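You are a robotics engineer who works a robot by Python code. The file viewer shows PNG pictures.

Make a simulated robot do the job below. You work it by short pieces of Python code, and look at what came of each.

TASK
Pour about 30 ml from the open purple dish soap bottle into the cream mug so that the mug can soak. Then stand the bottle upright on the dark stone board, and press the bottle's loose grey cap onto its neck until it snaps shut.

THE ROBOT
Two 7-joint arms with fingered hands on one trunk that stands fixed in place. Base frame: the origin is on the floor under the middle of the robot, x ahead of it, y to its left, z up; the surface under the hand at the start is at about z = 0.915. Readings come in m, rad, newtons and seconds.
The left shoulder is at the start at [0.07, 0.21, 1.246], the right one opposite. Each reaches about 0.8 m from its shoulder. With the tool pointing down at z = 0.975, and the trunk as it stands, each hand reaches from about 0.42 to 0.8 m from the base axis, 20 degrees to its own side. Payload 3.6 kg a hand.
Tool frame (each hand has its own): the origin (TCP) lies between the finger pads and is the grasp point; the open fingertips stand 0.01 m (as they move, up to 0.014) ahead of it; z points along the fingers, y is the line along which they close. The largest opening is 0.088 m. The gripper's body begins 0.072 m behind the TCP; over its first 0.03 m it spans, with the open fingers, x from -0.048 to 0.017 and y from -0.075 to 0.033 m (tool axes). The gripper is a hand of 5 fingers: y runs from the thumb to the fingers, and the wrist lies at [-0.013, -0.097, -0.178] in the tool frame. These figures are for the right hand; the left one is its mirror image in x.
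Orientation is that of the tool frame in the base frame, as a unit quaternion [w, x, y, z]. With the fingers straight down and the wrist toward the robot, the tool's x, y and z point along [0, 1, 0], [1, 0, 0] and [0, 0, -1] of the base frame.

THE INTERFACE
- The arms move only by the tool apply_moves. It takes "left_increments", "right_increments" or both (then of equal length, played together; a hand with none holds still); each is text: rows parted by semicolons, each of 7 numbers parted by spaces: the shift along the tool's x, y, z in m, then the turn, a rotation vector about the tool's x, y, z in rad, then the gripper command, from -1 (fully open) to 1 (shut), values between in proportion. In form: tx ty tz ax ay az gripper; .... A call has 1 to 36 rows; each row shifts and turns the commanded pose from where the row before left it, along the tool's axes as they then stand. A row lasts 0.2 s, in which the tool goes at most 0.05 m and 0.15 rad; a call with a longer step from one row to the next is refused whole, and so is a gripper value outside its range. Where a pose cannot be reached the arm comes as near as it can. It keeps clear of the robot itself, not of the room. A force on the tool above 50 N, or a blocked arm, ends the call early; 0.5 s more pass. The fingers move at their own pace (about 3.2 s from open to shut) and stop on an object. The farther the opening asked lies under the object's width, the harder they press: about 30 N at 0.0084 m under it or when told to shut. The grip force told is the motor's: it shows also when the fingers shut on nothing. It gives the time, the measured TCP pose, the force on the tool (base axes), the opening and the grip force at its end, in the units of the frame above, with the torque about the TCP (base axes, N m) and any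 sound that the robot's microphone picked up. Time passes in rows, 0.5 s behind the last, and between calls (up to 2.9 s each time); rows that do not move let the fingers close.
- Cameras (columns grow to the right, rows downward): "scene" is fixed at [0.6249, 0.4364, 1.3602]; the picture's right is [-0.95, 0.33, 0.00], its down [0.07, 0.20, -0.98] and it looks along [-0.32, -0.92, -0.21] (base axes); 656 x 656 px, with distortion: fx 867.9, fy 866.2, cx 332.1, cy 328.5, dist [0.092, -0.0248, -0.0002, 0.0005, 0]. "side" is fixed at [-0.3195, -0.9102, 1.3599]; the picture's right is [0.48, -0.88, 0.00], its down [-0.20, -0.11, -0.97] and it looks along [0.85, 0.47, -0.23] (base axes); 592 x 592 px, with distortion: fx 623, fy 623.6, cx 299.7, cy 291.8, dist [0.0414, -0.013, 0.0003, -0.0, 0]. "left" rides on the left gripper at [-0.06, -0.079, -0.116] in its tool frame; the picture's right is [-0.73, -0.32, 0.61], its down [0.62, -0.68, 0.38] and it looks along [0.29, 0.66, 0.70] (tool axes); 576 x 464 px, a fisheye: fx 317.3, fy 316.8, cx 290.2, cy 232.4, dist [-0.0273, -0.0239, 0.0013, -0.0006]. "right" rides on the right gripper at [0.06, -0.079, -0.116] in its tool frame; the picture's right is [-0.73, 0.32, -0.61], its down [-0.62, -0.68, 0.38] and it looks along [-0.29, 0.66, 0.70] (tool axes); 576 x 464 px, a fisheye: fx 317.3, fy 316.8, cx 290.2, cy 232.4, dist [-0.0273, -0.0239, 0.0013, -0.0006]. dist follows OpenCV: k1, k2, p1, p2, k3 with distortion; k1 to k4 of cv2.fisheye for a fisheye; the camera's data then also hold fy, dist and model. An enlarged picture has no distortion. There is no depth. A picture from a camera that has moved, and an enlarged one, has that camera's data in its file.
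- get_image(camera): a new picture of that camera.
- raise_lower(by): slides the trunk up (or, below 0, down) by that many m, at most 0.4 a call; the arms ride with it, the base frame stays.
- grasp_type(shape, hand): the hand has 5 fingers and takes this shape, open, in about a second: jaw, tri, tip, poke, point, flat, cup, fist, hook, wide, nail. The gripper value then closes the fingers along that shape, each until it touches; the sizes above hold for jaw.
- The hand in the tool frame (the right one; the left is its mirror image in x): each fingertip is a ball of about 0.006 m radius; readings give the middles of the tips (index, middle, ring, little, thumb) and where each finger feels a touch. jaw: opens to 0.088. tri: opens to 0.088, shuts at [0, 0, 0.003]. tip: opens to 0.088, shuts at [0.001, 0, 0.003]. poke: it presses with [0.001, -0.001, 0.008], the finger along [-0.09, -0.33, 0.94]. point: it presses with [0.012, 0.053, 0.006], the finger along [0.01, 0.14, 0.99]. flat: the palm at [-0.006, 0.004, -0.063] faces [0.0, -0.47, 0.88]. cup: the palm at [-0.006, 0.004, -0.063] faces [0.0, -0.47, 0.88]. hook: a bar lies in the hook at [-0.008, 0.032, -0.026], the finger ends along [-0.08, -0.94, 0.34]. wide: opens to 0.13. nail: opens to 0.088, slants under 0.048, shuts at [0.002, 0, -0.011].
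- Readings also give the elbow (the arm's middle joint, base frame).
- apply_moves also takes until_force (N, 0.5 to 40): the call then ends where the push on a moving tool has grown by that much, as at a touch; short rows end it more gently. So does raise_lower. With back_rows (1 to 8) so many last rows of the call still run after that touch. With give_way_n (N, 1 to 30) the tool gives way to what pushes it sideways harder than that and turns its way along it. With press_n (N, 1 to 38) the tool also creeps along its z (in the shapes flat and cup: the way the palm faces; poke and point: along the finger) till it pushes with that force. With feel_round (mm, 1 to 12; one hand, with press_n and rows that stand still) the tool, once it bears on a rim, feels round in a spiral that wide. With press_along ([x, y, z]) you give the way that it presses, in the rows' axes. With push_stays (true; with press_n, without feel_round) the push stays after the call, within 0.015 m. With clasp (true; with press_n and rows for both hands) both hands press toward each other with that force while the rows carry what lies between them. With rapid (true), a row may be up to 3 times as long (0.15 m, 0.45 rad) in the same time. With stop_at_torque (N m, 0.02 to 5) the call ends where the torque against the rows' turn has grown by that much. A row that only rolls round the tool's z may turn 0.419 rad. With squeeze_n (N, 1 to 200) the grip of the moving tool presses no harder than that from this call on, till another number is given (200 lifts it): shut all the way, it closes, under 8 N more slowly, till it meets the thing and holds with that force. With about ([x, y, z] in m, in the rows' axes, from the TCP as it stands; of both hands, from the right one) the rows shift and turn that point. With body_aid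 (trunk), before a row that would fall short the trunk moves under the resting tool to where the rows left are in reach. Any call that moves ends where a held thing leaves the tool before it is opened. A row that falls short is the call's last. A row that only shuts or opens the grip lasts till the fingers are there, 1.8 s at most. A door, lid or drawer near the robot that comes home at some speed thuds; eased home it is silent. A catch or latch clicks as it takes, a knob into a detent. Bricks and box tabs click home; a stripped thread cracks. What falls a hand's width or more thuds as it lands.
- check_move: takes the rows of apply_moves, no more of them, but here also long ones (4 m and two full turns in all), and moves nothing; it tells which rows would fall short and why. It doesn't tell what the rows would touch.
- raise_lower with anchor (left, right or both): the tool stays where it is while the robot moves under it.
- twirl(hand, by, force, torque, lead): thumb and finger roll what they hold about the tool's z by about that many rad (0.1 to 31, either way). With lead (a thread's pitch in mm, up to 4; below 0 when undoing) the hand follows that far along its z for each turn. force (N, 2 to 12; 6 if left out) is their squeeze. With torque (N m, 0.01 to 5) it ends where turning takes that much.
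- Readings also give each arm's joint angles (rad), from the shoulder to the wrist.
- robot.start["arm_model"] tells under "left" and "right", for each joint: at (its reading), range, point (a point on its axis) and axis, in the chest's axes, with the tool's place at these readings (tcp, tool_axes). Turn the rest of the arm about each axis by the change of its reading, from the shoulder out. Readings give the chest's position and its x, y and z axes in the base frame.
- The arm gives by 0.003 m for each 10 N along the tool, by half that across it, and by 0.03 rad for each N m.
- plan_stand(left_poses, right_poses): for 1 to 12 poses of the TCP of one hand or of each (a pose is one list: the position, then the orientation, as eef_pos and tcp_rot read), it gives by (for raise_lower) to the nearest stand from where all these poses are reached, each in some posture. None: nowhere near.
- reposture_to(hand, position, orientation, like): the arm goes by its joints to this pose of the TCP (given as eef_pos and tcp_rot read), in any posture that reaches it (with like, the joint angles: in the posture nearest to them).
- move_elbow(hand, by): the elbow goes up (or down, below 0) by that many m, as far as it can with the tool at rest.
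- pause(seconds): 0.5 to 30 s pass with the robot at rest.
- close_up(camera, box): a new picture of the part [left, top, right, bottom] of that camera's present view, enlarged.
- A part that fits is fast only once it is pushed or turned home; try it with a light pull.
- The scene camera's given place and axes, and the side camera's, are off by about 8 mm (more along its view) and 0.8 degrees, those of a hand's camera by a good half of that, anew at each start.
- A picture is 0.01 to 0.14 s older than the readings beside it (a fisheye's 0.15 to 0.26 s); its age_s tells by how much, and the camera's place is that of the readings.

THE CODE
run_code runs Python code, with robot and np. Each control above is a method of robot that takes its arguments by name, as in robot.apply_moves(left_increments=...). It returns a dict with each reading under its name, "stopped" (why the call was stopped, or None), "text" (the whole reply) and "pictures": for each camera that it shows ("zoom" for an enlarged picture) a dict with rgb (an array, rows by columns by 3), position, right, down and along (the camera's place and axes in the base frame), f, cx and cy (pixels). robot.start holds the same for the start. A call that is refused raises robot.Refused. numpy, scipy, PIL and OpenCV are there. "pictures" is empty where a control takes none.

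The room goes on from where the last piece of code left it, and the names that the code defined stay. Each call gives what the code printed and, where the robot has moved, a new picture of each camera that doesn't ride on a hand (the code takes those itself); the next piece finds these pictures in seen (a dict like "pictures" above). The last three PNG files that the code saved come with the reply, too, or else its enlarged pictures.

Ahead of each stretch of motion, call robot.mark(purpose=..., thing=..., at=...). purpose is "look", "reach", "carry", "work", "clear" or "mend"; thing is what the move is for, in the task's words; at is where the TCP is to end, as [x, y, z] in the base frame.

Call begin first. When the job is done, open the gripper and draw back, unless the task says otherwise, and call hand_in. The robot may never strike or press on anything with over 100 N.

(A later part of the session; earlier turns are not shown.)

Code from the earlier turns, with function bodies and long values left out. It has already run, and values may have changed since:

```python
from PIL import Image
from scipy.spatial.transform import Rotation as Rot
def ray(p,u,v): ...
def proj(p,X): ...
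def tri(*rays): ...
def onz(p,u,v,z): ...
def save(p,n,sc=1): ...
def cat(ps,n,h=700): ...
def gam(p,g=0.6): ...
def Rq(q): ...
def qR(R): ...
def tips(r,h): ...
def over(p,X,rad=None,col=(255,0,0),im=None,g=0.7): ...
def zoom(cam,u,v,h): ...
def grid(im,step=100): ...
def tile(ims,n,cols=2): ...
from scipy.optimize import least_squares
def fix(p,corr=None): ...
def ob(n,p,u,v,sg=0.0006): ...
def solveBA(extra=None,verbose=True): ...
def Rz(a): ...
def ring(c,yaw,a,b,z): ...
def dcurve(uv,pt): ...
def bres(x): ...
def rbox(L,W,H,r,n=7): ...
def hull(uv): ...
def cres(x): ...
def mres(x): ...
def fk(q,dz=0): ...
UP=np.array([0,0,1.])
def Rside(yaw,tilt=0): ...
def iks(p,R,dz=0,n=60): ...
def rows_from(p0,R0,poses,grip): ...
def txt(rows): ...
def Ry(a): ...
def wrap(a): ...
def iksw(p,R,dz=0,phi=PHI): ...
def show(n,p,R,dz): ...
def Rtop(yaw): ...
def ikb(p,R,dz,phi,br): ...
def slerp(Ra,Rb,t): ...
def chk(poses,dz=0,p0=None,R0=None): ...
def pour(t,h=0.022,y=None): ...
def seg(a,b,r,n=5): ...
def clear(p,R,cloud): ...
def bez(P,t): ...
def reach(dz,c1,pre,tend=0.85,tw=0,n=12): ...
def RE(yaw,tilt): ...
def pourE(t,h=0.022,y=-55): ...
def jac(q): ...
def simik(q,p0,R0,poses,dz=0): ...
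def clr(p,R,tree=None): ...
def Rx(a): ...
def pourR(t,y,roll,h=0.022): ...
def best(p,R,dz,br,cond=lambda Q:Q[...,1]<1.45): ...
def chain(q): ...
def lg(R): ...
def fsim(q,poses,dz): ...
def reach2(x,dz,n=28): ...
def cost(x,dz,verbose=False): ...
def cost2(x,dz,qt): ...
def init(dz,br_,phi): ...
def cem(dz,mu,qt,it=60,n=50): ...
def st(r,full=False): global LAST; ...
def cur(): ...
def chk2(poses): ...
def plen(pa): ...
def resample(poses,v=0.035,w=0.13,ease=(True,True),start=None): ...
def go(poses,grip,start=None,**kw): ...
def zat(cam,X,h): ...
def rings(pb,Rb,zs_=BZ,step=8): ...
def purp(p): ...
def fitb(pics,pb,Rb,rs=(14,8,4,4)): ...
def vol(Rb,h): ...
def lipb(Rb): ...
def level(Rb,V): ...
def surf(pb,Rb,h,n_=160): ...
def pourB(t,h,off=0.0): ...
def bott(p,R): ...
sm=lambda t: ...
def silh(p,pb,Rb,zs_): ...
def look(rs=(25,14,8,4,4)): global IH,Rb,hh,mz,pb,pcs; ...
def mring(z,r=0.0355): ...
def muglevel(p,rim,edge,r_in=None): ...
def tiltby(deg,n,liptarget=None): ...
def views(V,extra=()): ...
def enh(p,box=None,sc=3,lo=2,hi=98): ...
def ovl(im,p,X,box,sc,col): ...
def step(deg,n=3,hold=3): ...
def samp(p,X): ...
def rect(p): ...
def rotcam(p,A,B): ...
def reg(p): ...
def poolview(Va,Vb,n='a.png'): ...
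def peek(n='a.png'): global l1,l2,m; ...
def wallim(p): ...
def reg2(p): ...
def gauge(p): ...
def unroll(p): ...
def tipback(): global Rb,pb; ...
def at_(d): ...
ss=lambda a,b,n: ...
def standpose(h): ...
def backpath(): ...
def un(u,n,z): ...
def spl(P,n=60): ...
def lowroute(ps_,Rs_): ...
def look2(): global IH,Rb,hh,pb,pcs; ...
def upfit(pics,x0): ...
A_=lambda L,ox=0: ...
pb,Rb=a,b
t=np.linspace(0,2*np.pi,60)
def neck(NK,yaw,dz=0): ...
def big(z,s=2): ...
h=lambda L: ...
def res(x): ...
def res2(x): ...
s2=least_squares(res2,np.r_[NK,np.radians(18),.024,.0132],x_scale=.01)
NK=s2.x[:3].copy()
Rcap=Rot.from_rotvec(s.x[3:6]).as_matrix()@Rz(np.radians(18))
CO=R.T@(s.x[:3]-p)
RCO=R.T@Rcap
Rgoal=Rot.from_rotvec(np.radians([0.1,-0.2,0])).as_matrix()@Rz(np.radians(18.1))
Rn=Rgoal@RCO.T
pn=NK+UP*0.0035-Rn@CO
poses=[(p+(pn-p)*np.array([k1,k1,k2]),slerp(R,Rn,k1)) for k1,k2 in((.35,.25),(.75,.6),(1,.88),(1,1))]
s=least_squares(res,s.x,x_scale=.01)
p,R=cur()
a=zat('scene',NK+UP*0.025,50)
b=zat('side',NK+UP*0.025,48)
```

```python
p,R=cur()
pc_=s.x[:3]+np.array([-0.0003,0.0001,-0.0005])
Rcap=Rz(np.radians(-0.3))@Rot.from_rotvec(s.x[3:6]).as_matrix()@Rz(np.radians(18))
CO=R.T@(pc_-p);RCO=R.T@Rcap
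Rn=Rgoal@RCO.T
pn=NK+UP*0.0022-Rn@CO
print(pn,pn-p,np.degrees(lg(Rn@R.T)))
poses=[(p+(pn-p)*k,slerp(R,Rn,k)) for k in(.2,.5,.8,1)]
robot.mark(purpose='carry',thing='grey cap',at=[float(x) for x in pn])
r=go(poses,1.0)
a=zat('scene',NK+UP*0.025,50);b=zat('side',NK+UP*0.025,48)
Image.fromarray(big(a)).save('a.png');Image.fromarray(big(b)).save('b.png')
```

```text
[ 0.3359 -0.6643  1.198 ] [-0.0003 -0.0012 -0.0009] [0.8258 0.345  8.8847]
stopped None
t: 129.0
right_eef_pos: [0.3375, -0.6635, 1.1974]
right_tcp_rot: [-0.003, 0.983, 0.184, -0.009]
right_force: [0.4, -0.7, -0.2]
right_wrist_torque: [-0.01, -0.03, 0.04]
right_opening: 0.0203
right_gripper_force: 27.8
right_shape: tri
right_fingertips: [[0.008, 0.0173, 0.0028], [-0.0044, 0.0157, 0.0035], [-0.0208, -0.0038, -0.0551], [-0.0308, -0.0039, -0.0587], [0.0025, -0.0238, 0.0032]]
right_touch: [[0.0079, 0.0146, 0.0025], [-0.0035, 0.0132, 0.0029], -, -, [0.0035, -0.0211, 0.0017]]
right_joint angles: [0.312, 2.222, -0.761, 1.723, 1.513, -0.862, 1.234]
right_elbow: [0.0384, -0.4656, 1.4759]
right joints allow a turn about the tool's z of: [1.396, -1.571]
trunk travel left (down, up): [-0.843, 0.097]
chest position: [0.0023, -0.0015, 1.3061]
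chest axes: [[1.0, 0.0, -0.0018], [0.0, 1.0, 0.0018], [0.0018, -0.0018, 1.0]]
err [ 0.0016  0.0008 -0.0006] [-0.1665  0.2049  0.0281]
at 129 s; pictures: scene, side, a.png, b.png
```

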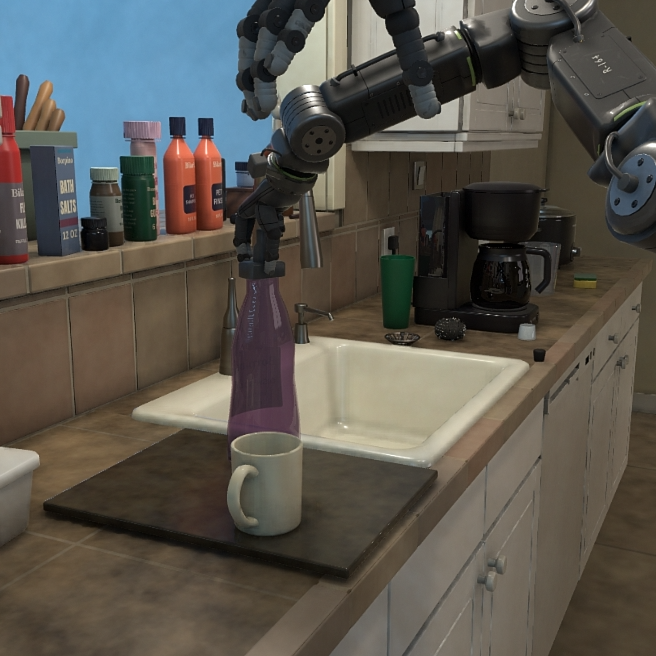

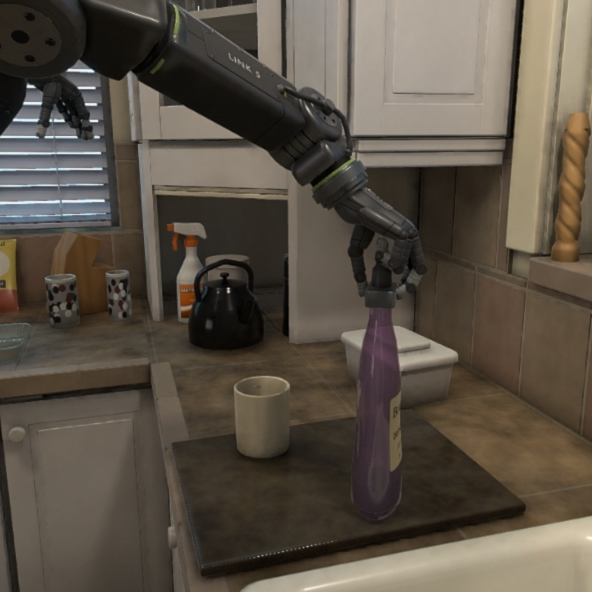

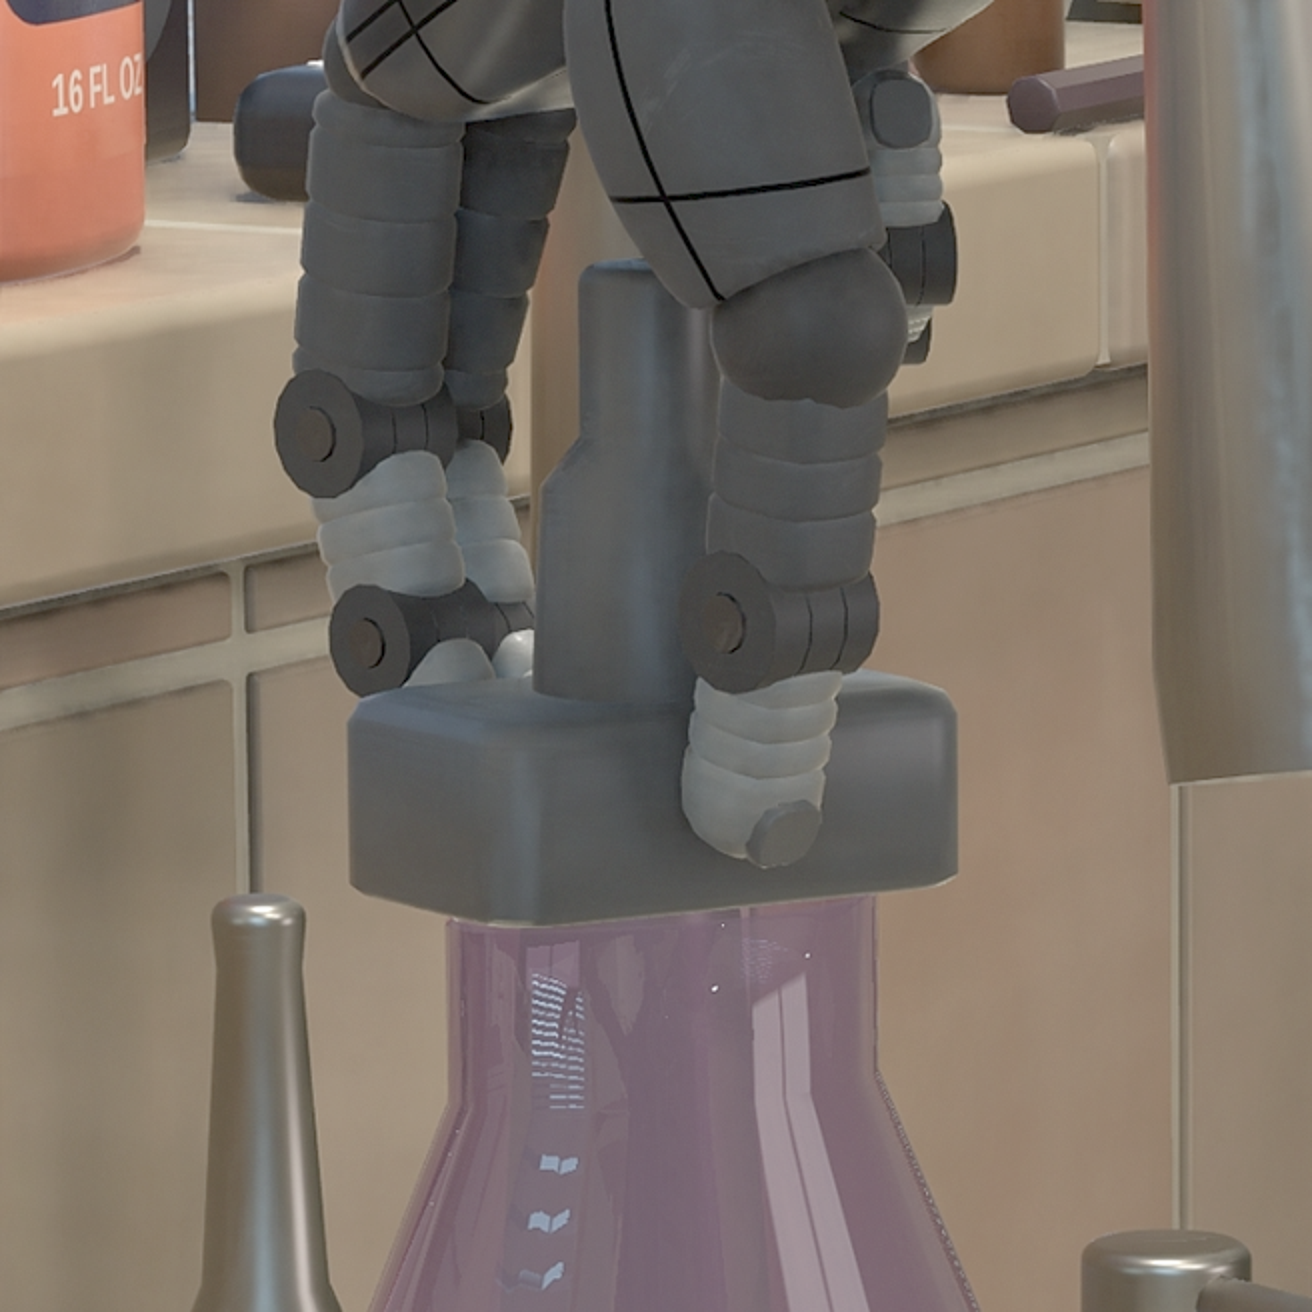

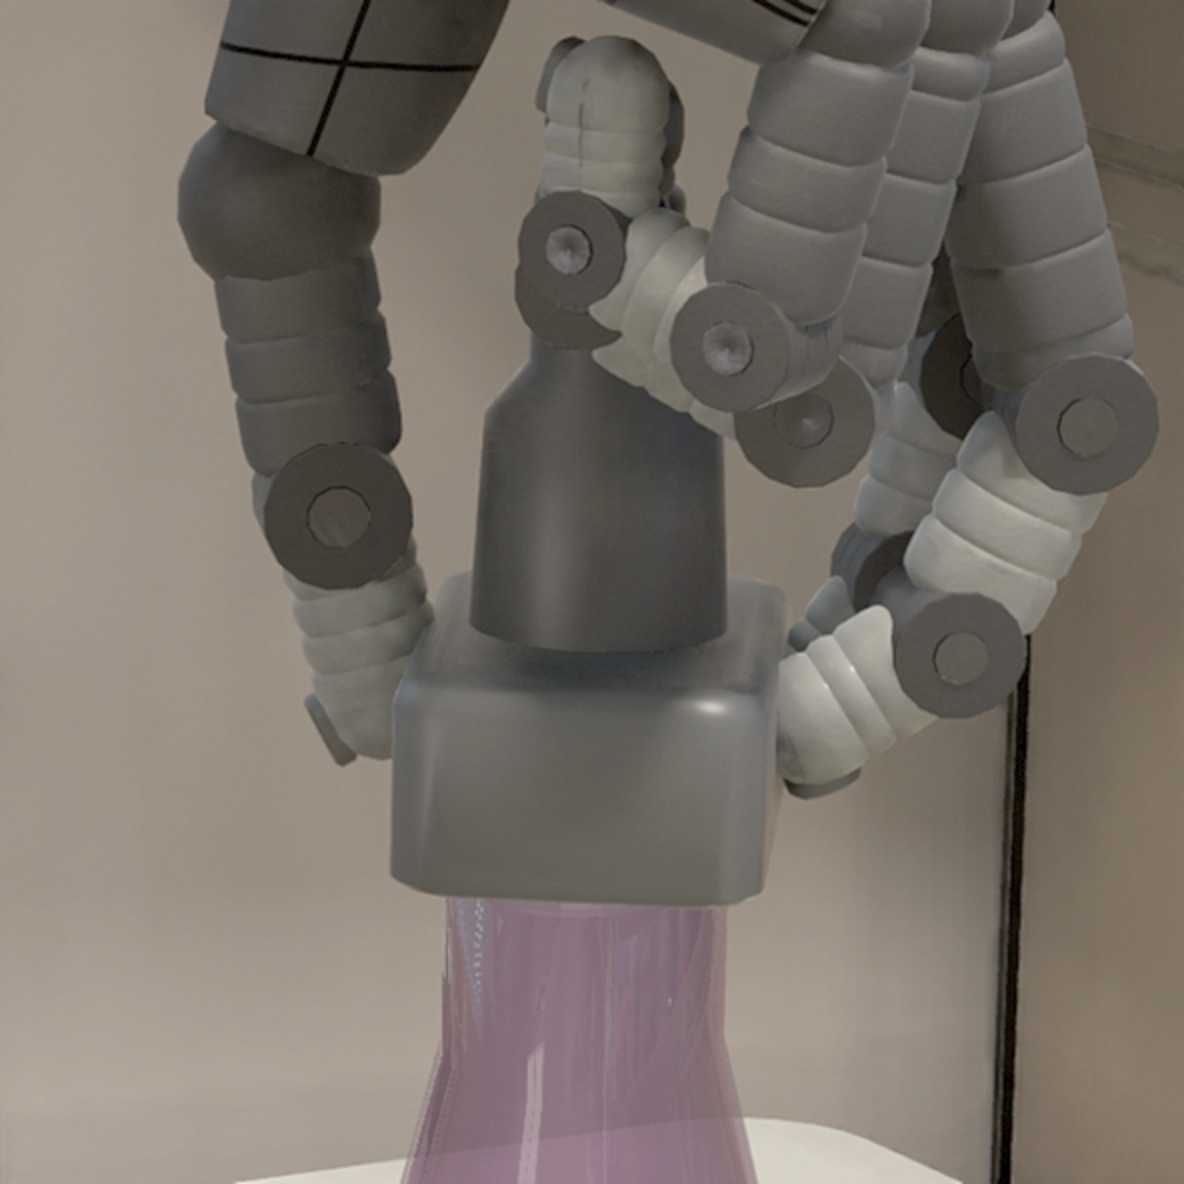

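```python
fa,fb=fix(a),fix(b)
ca=h([(349,740),(350,875),(380,898),(450,915),(520,925),(620,917),(750,904),(920,887),(957,730),(958,865),(400,688),(880,673),(930,684)])
cb=h([(393,720),(391,865),(430,893),(580,900),(730,905),(766,865),(778,790),(415,655),(440,588),(750,578),(790,605)])
za=h([(533,680),(541,495)]);zb=h([(470,610),(484,425),(727,615),(724,470)])
s=least_squares(res,s.x,x_scale=.01)
print(s.x[:3],np.degrees(s.x[3:6]),s.x[6:],np.abs(s.fun).max(),s.fun.round(1))
print('cap - neck',s.x[:3]-s2.x[:3])
p,R=cur();print(R.T@(s.x[:3]-p), np.degrees(np.arctan2(R[1,0],R[0,0])))
```

```text
[ 0.3367 -0.6583  1.1838] [ 0.2556 -0.0633 -0.5901] [0.053  0.0333 0.0197 0.0029 0.0121 0.0106] 1.079226126909576 [ 0.4 -0.4 -0.9 -1.   1.1  0.5  0.  -0.6  0.1  0.2 -0.3 -0.4  0.1  0.2  0.6 -0.6  0.  -0.1 -0.   0.9 -0.3  1.   0.9 -0.5  0.8 -1.   0.  -0.4 -0.1 -0.3  0.2
  0.6 -0.7  0.2]
cap - neck [ 0.0006 -0.0001  0.0021]
[ 0.0014 -0.005   0.0136] 21.20849274758184
at 129 s; pictures: none, as the robot has not moved
```

```python
p,R=cur()
d=np.array([-0.0005,0.0001,0])
poses=[(p+d-UP*z,R) for z in np.arange(0.002,0.0241,0.002)]
robot.mark(purpose='work',thing='grey cap',at=[float(x) for x in p+d-UP*0.02])
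r=go(poses,1.0,until_force=6)
print(r['text'].split('\n')[:3])
a=zat('scene',NK+UP*0.025,50);b=zat('side',NK+UP*0.025,48)
Image.fromarray(big(a)).save('a.png');Image.fromarray(big(b)).save('b.png')
```

```text
stopped stopped in row 7 (right hand): the force on the tool changed by as much as was asked; the commanded pose now lies on the row's line, as far along as the tool got
t: 130.8
right_eef_pos: [0.3359, -0.6643, 1.1921]
right_tcp_rot: [-0.003, 0.983, 0.183, -0.007]
right_force: [-0.7, -0.8, 3.3]
right_wrist_torque: [0.03, -0.11, 0.04]
right_opening: 0.0218
right_gripper_force: 27.5
right_shape: tri
right_fingertips: [[0.0078, 0.0181, 0.0033], [-0.0105, 0.0156, 0.0033], [-0.0208, -0.0038, -0.0551], [-0.0308, -0.0039, -0.0587], [0.0017, -0.0226, 0.0017]]
right_touch: [[0.0078, 0.015, 0.0027], [-0.0105, 0.0127, 0.0038], -, -, [0.0009, -0.02, 0.0011]]
right_joint angles: [0.314, 2.213, -0.773, 1.726, 1.497, -0.852, 1.25]
right_elbow: [0.0356, -0.4678, 1.4729]
right joints allow a turn about the tool's z of: [1.571, -1.571]
trunk travel left (down, up): [-0.842, 0.098]
chest position: [0.0019, -0.0013, 1.3061]
chest axes: [[1.0, 0.0, -0.0015], [0.0, 1.0, 0.0017], [0.0015, -0.0017, 1.0]]
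stopped in row 7 (right hand): the force on the tool changed by as much as was asked; the commanded pose now lies on the row's line, as far along as the tool got
err [-0.0011 -0.0009  0.0187] [ 0.0411 -0.2249 -0.1133]
['t: 130.8', 'left_eef_pos: [0.4525, -0.0354, 1.3794]', 'left_tcp_rot: [-0.001, 0.707, 0.707, 0.0]']
at 132 s; pictures: scene, side, a.png, b.png
```

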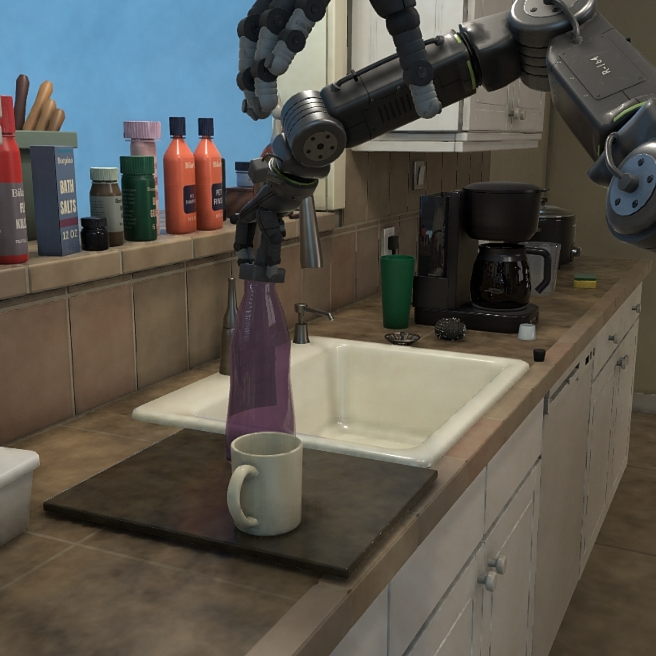

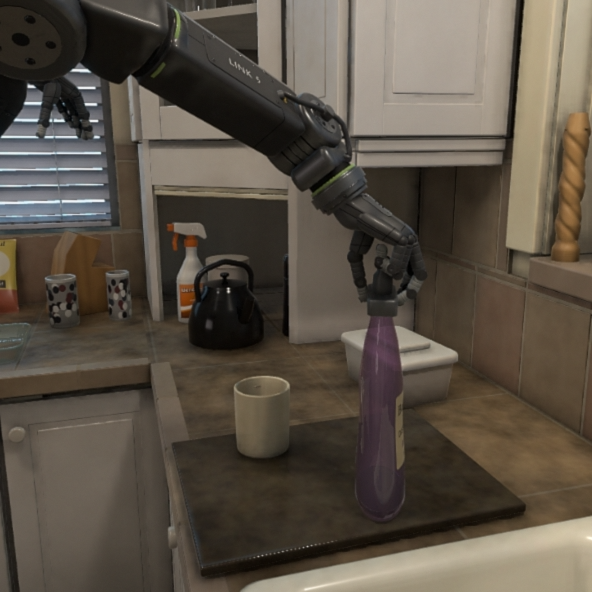

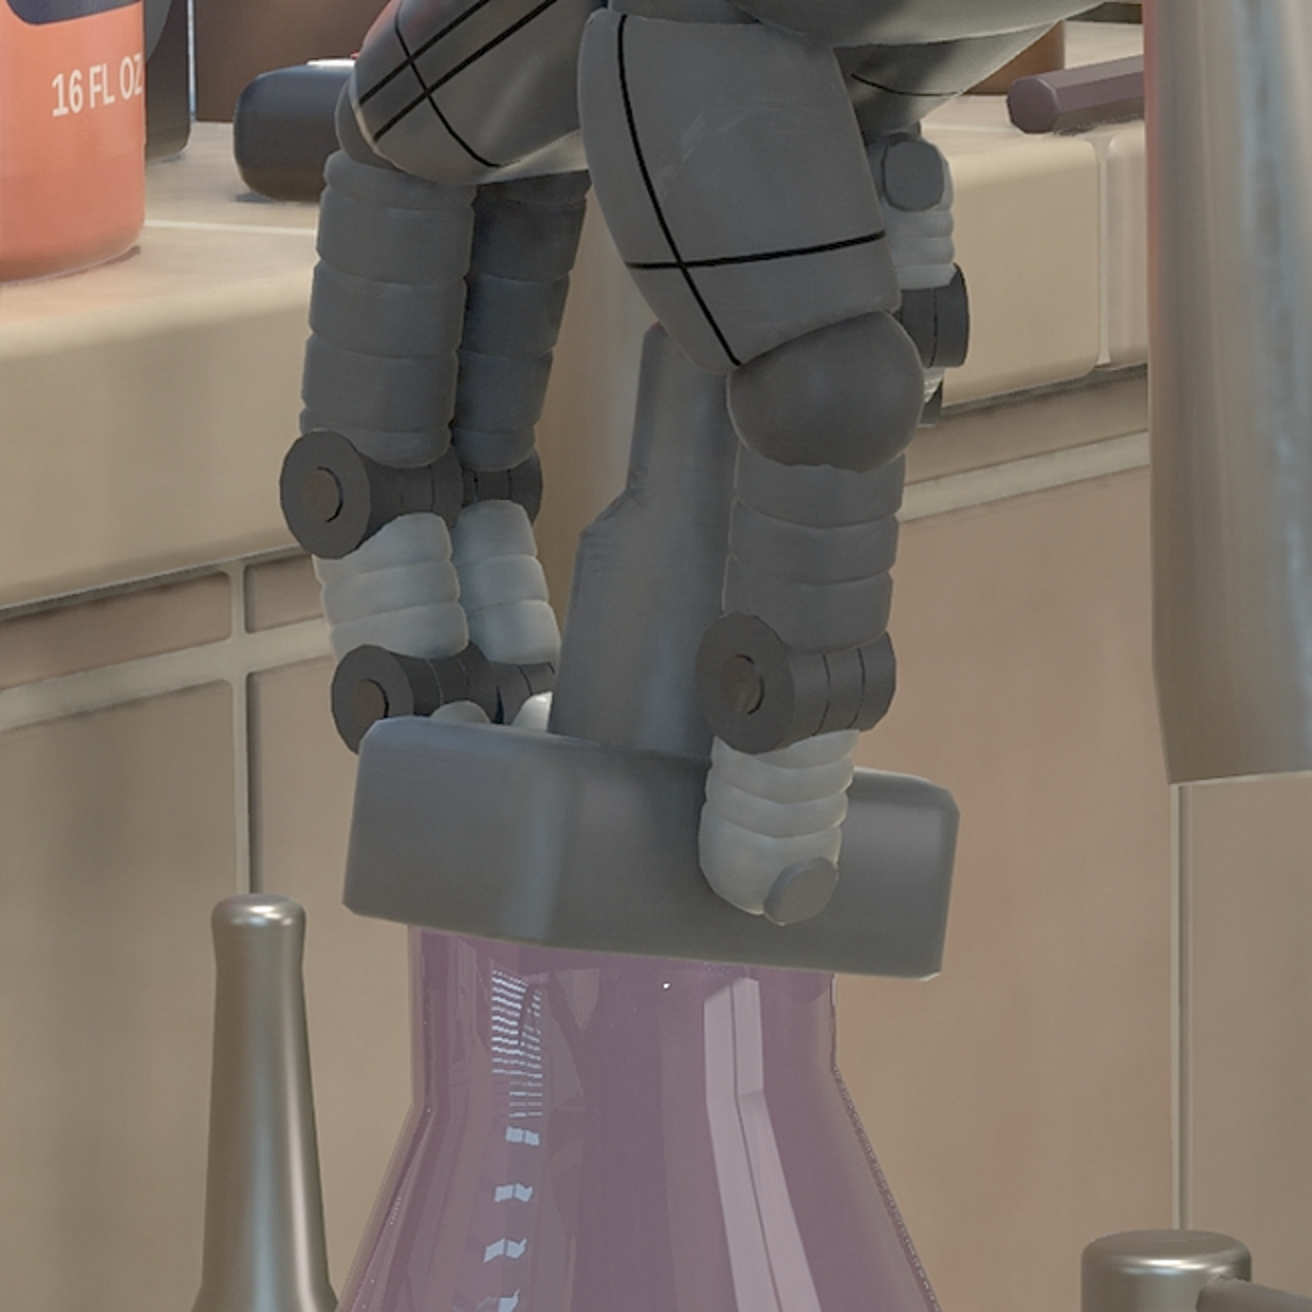

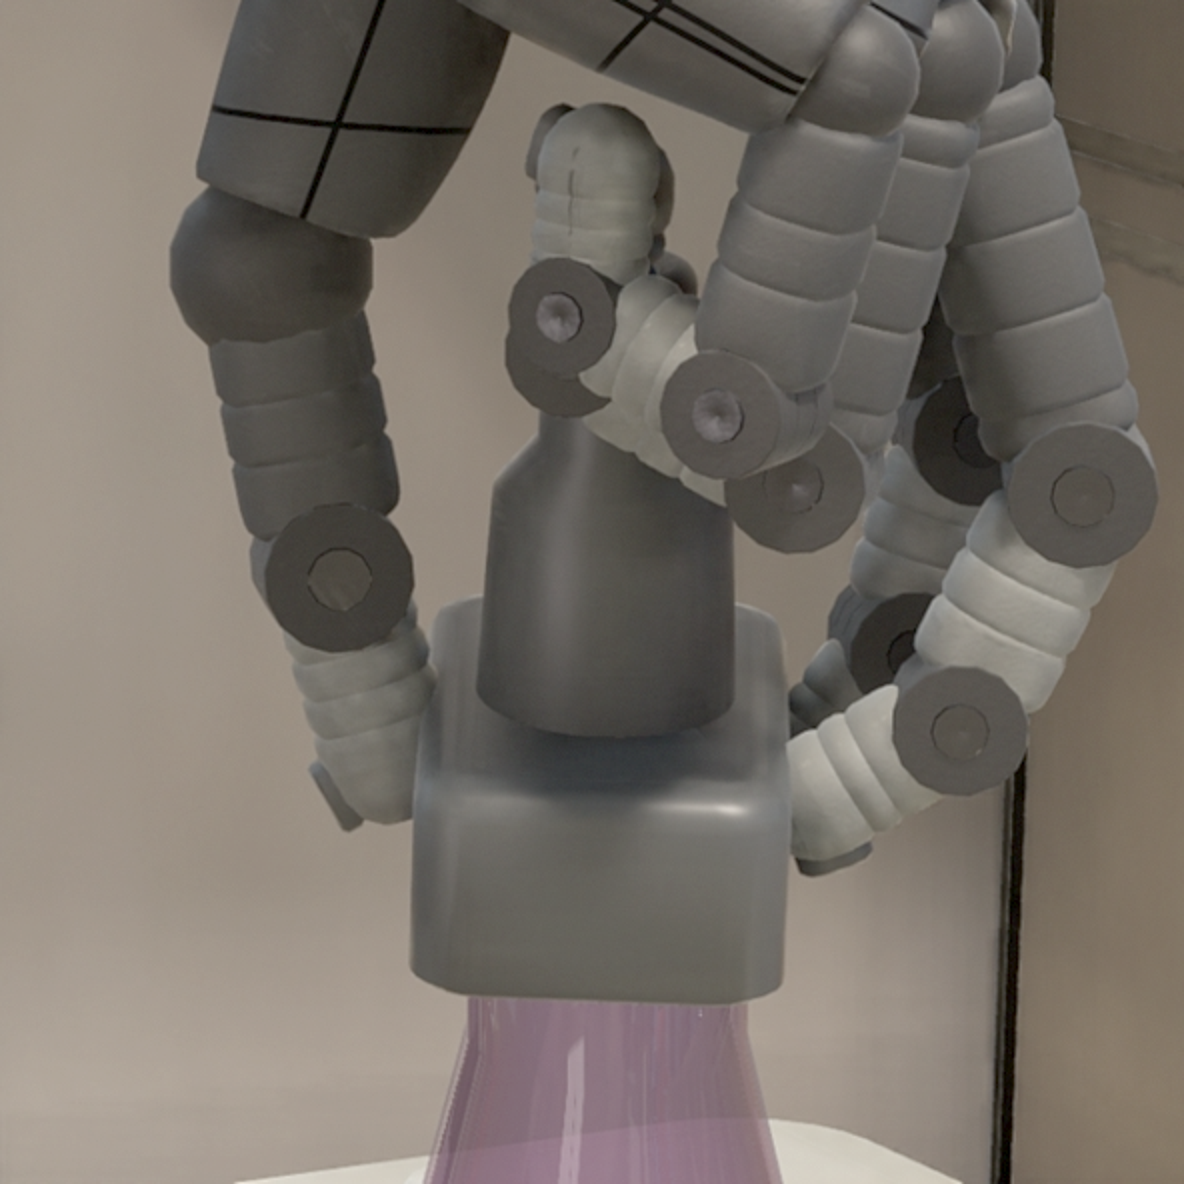

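```python
fa,fb=fix(a),fix(b)
ca=h([(357,765),(344,895),(380,919),(450,931),(530,944),(620,952),(750,964),(910,978),(958,830),(944,955),(420,717),(500,724),(880,770),(920,778)])
cb=h([(413,810),(410,955),(460,994),(580,1000),(730,1004),(784,970),(790,790),(787,660),(432,635),(470,598),(750,606)])
za=h([(551,715),(578,550)]);zb=h([(477,680),(492,500),(735,690),(733,540)])
s=least_squares(res,s.x,x_scale=.01)
print(s.x[:3],np.degrees(s.x[3:6]),s.x[6:],np.abs(s.fun).max(),s.fun.round(1))
print('tilt in cap frame',np.degrees(Rz(np.radians(18)).T@s.x[3:6]))
p,R=cur();print(R.T@(s.x[:3]-p), np.degrees(np.arctan2(R[1,0],R[0,0])))
A=zat('scene',pb+UP*.125,115);B_=zat('side',pb+UP*.125,125)
pb2,Rb2=fitb([A,B_],pb,Rb)
print(pb,Rb[:,2],np.degrees(np.arctan2(Rb[1,0],Rb[0,0])));print(pb2,Rb2[:,2],np.degrees(np.arctan2(Rb2[1,0],Rb2[0,0])),pb2+Rb2[:,2]*.2512)
A2=zat('side',pb+UP*.02,45)
tile([gam(A,.6),gam(B_,.6),gam(A2,.5)],'a.png',2)
```

```text
[ 0.338  -0.6588  1.1779] [ 3.3151 -8.7142  2.5134] [0.0516 0.0338 0.0194 0.0022 0.012  0.0106] 1.8676015502773706 [-0.7  0.2 -1.9 -0.4  1.3  0.8 -0.4 -1.6  0.1 -0.4 -0.6 -0.6  0.2  0.4  0.9  0.6  0.  -0.1  1.1  0.3  1.  -0.1 -0.4  0.4  0.4  0.4  0.3 -0.6 -0.  -0.1 -0.6
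 -1.1  1.1 -0.9 -0.5]
tilt in cap frame [ 0.46   -9.3121  2.5134]
[ 0.0041 -0.0043  0.0141] 21.094539419129365
fit n [103, 117] med px 0.5
[ 0.3372 -0.6575  0.9306] [-0.0057 -0.0027  1.    ] 17.920307539185472
[ 0.3408 -0.6609  0.9313] [-0.0044  0.0116  0.9999] 23.27071326774576 [ 0.3397 -0.658   1.1825]
at 132 s; pictures: a.png
```

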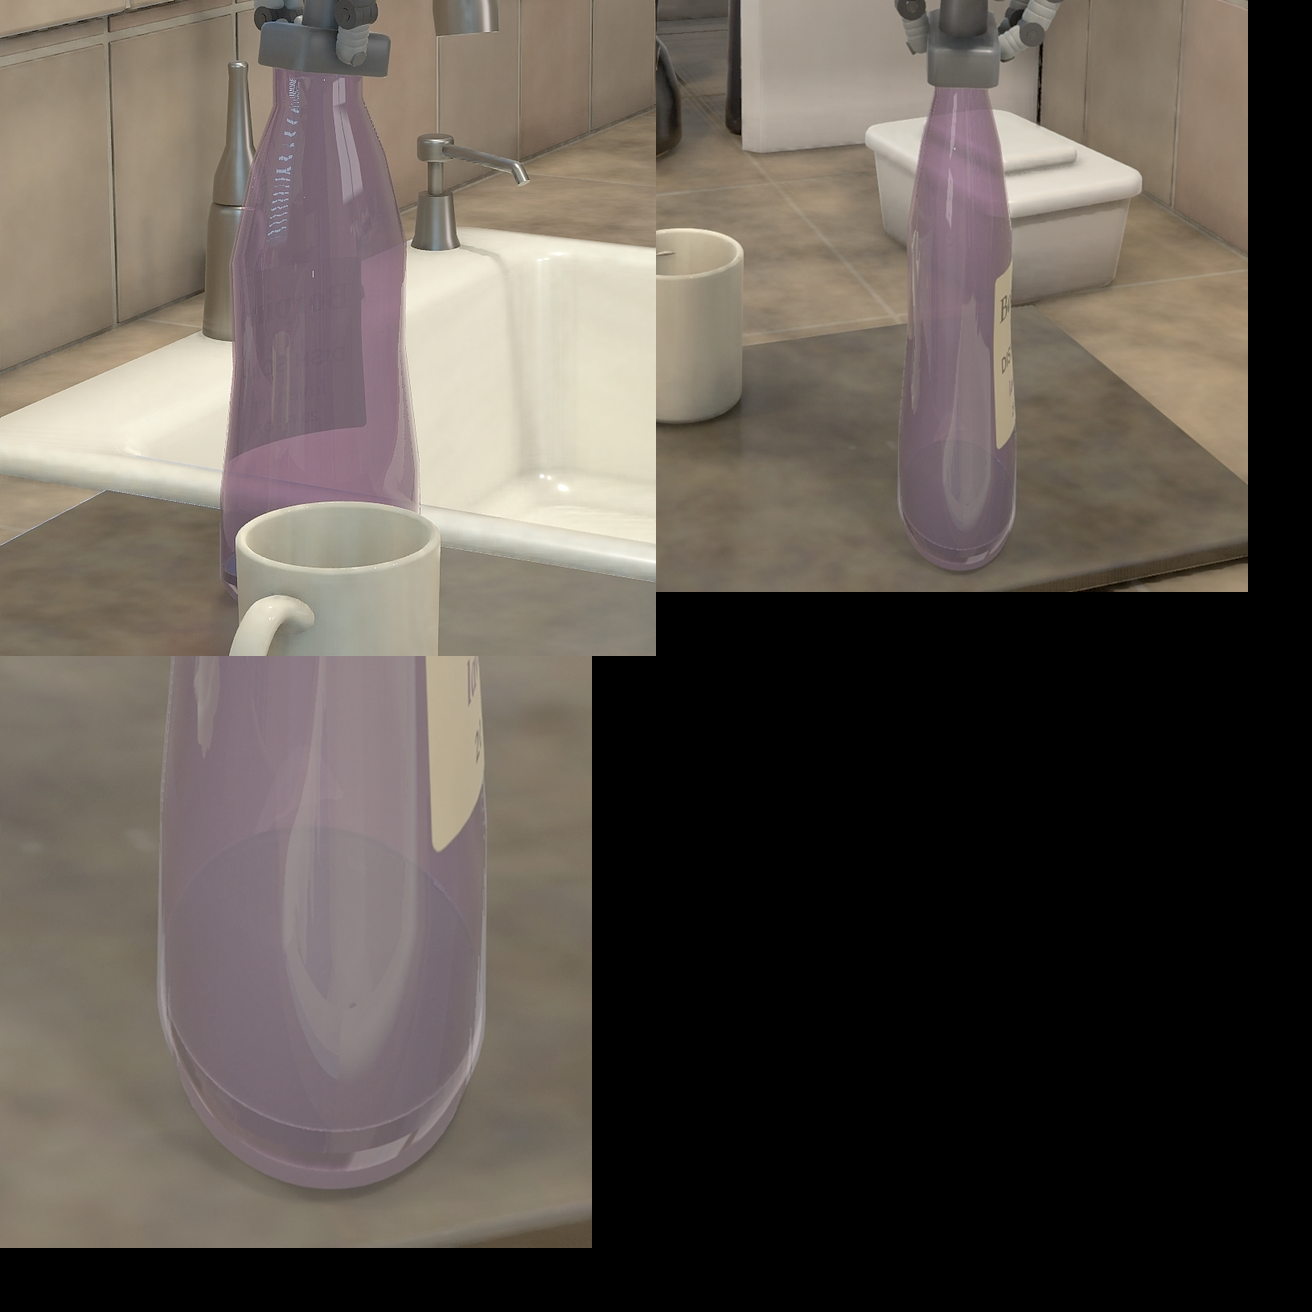

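```python
na=h([(408,940),(412,1095),(833,980),(835,1060)]);nb=h([(469,1005),(747,1012)])
def fitneck(yaw,z=1.1817):
    def r_(x):
        E=np.c_[.024*np.cos(t),.0132*np.sin(t),0*t];T=E@Rz(yaw).T+np.r_[x,z];P=np.r_[T,T-UP*.03];o=[]
        for f,c_ in((fa,na),(fb,nb)):
            H=hull(proj(f,P));o+=[dcurve(H,q) for q in c_]
        return o
    so=least_squares(r_,NK[:2],x_scale=.01);return np.r_[so.x,z],so.fun
for y in (16,18,20,22,24):
    n_,f_=fitneck(np.radians(y));print(y,n_,f_.round(1),Rz(np.radians(20.5)).T@(s.x[:3]-n_))
A=zat('scene',pb+UP*.125,115);B_=zat('side',pb+UP*.125,125)
C=robot.get_image(camera='left')['pictures']['left'];C['cam']='left'
c2=zat('right',NK,80);c3=zat('right',pb+UP*.08,80)
tile([gam(c2,.6),gam(c3,.6),gam(C,.6)],'a.png',2)
a1=zat('scene',NK-UP*0.005,30);b1=zat('side',NK-UP*0.005,30)
tile([gam(a1,.6),gam(b1,.6)],'b.png',2)
```

```text
16 [ 0.3399 -0.6592  1.1817] [2.7 3.3 3.4 2.8 1.3 1.5] [-0.0017  0.001  -0.0038]
18 [ 0.3399 -0.6591  1.1817] [1.3 1.9 2.  1.4 1.  1.1] [-0.0017  0.001  -0.0038]
20 [ 0.34   -0.6591  1.1817] [-0.2  0.4  0.4 -0.2  0.9  0.8] [-0.0017  0.001  -0.0038]
22 [ 0.34   -0.659   1.1817] [-1.8 -1.2 -1.3 -1.9  0.9  0.8] [-0.0018  0.0009 -0.0038]
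24 [ 0.34   -0.659   1.1817] [-3.4 -2.8 -3.  -3.6  1.3  0.9] [-0.0018  0.0009 -0.0038]
at 132 s; pictures: a.png, b.png
```

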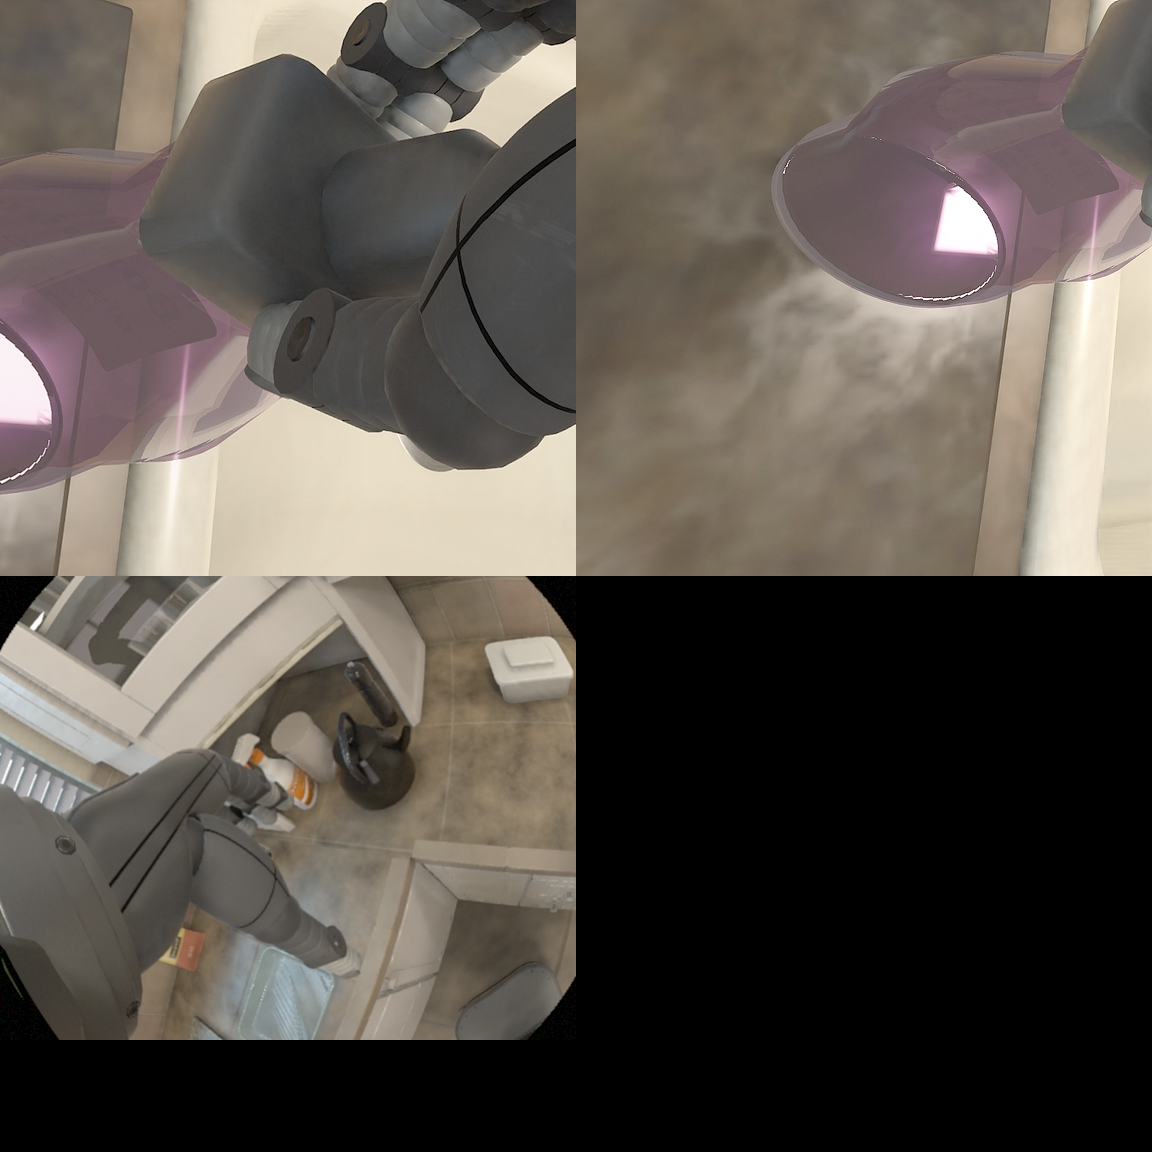

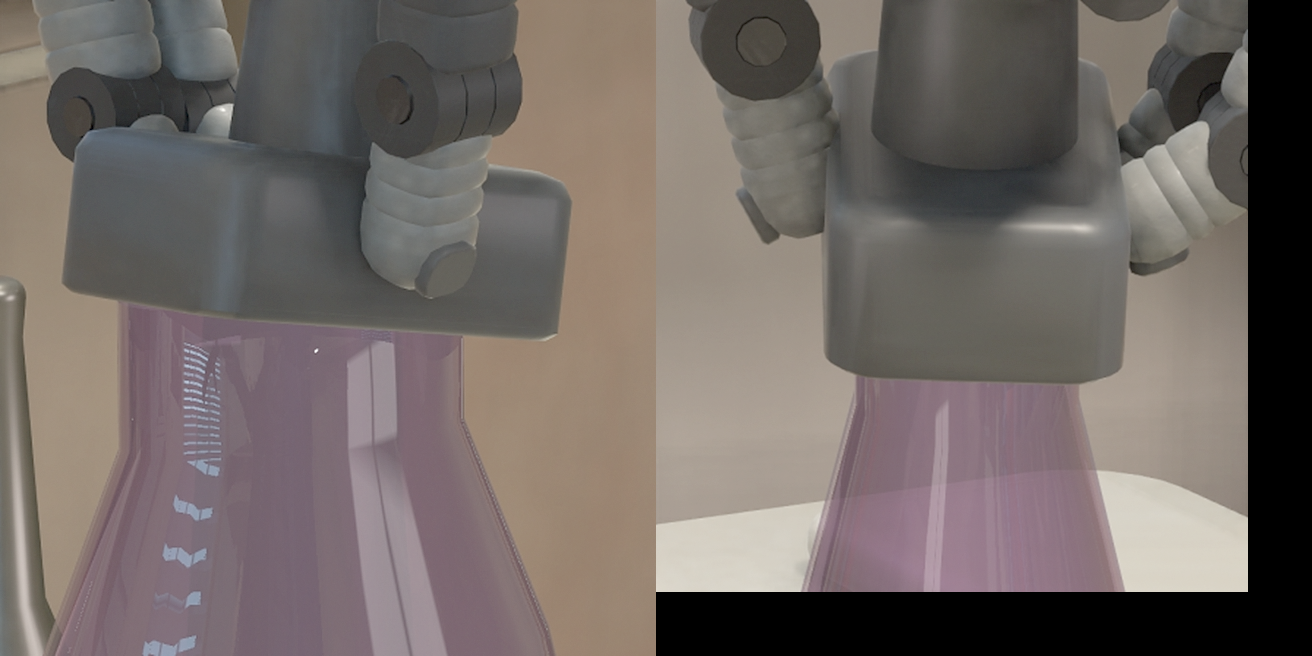

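```python
p,R=cur()
yaw=np.radians(20.3);u_=Rz(yaw)[:,0];n_=Rz(yaw)[:,1]
NK=np.array([0.34,-0.6591,1.1817])
piv=NK+u_*0.024
def about(p,R,piv,rv,d):
    Q=Rot.from_rotvec(rv).as_matrix();return piv+Q@(p-piv)+d,Q@R
poses=[about(p,R,piv,n_*np.radians(3.5*k),UP*z+(u_*0.0018-n_*0.0008)*j) for k,z,j in((.15,.0012,0),(.4,.0022,.1),(.7,.0026,.5),(1,.0026,1))]
robot.mark(purpose='mend',thing='grey cap',at=[float(x) for x in poses[-1][0]])
r=go(poses,1.0)
def look():
    global a,b,fa,fb
    X=np.array([0.3361,-0.6581,1.1817])+UP*.025
    a=zat('scene',X,50);b=zat('side',X,48);fa,fb=fix(a),fix(b)
    Image.fromarray(big(a)).save('a.png');Image.fromarray(big(b)).save('b.png')
look()
```

```text
stopped None
t: 133.5
right_eef_pos: [0.3399, -0.6649, 1.1963]
right_tcp_rot: [0.001, 0.982, 0.184, -0.039]
right_force: [0.5, 0.7, -0.6]
right_wrist_torque: [-0.03, 0.03, -0.01]
right_opening: 0.0209
right_gripper_force: 28.0
right_shape: tri
right_fingertips: [[0.0095, 0.0178, 0.0028], [-0.0044, 0.0168, 0.0034], [-0.0208, -0.0038, -0.0551], [-0.0308, -0.0039, -0.0587], [0.001, -0.0237, 0.0021]]
right_touch: [[0.0088, 0.0136, 0.0024], [-0.005, 0.014, 0.0031], -, -, [0.0021, -0.0198, 0.002]]
right_joint angles: [0.257, 2.213, -0.709, 1.709, 1.496, -0.915, 1.234]
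right_elbow: [0.0468, -0.4659, 1.4737]
right joints allow a turn about the tool's z of: [1.396, -1.571]
trunk travel left (down, up): [-0.842, 0.098]
chest position: [0.0024, -0.0015, 1.3061]
chest axes: [[1.0, 0.0, -0.0019], [0.0, 1.0, 0.0019], [0.0019, -0.0019, 1.0]]
err [ 0.0014 -0.0007 -0.0002] [0.0975 0.2415 0.1426]
at 134 s; pictures: scene, side, a.png, b.png
```

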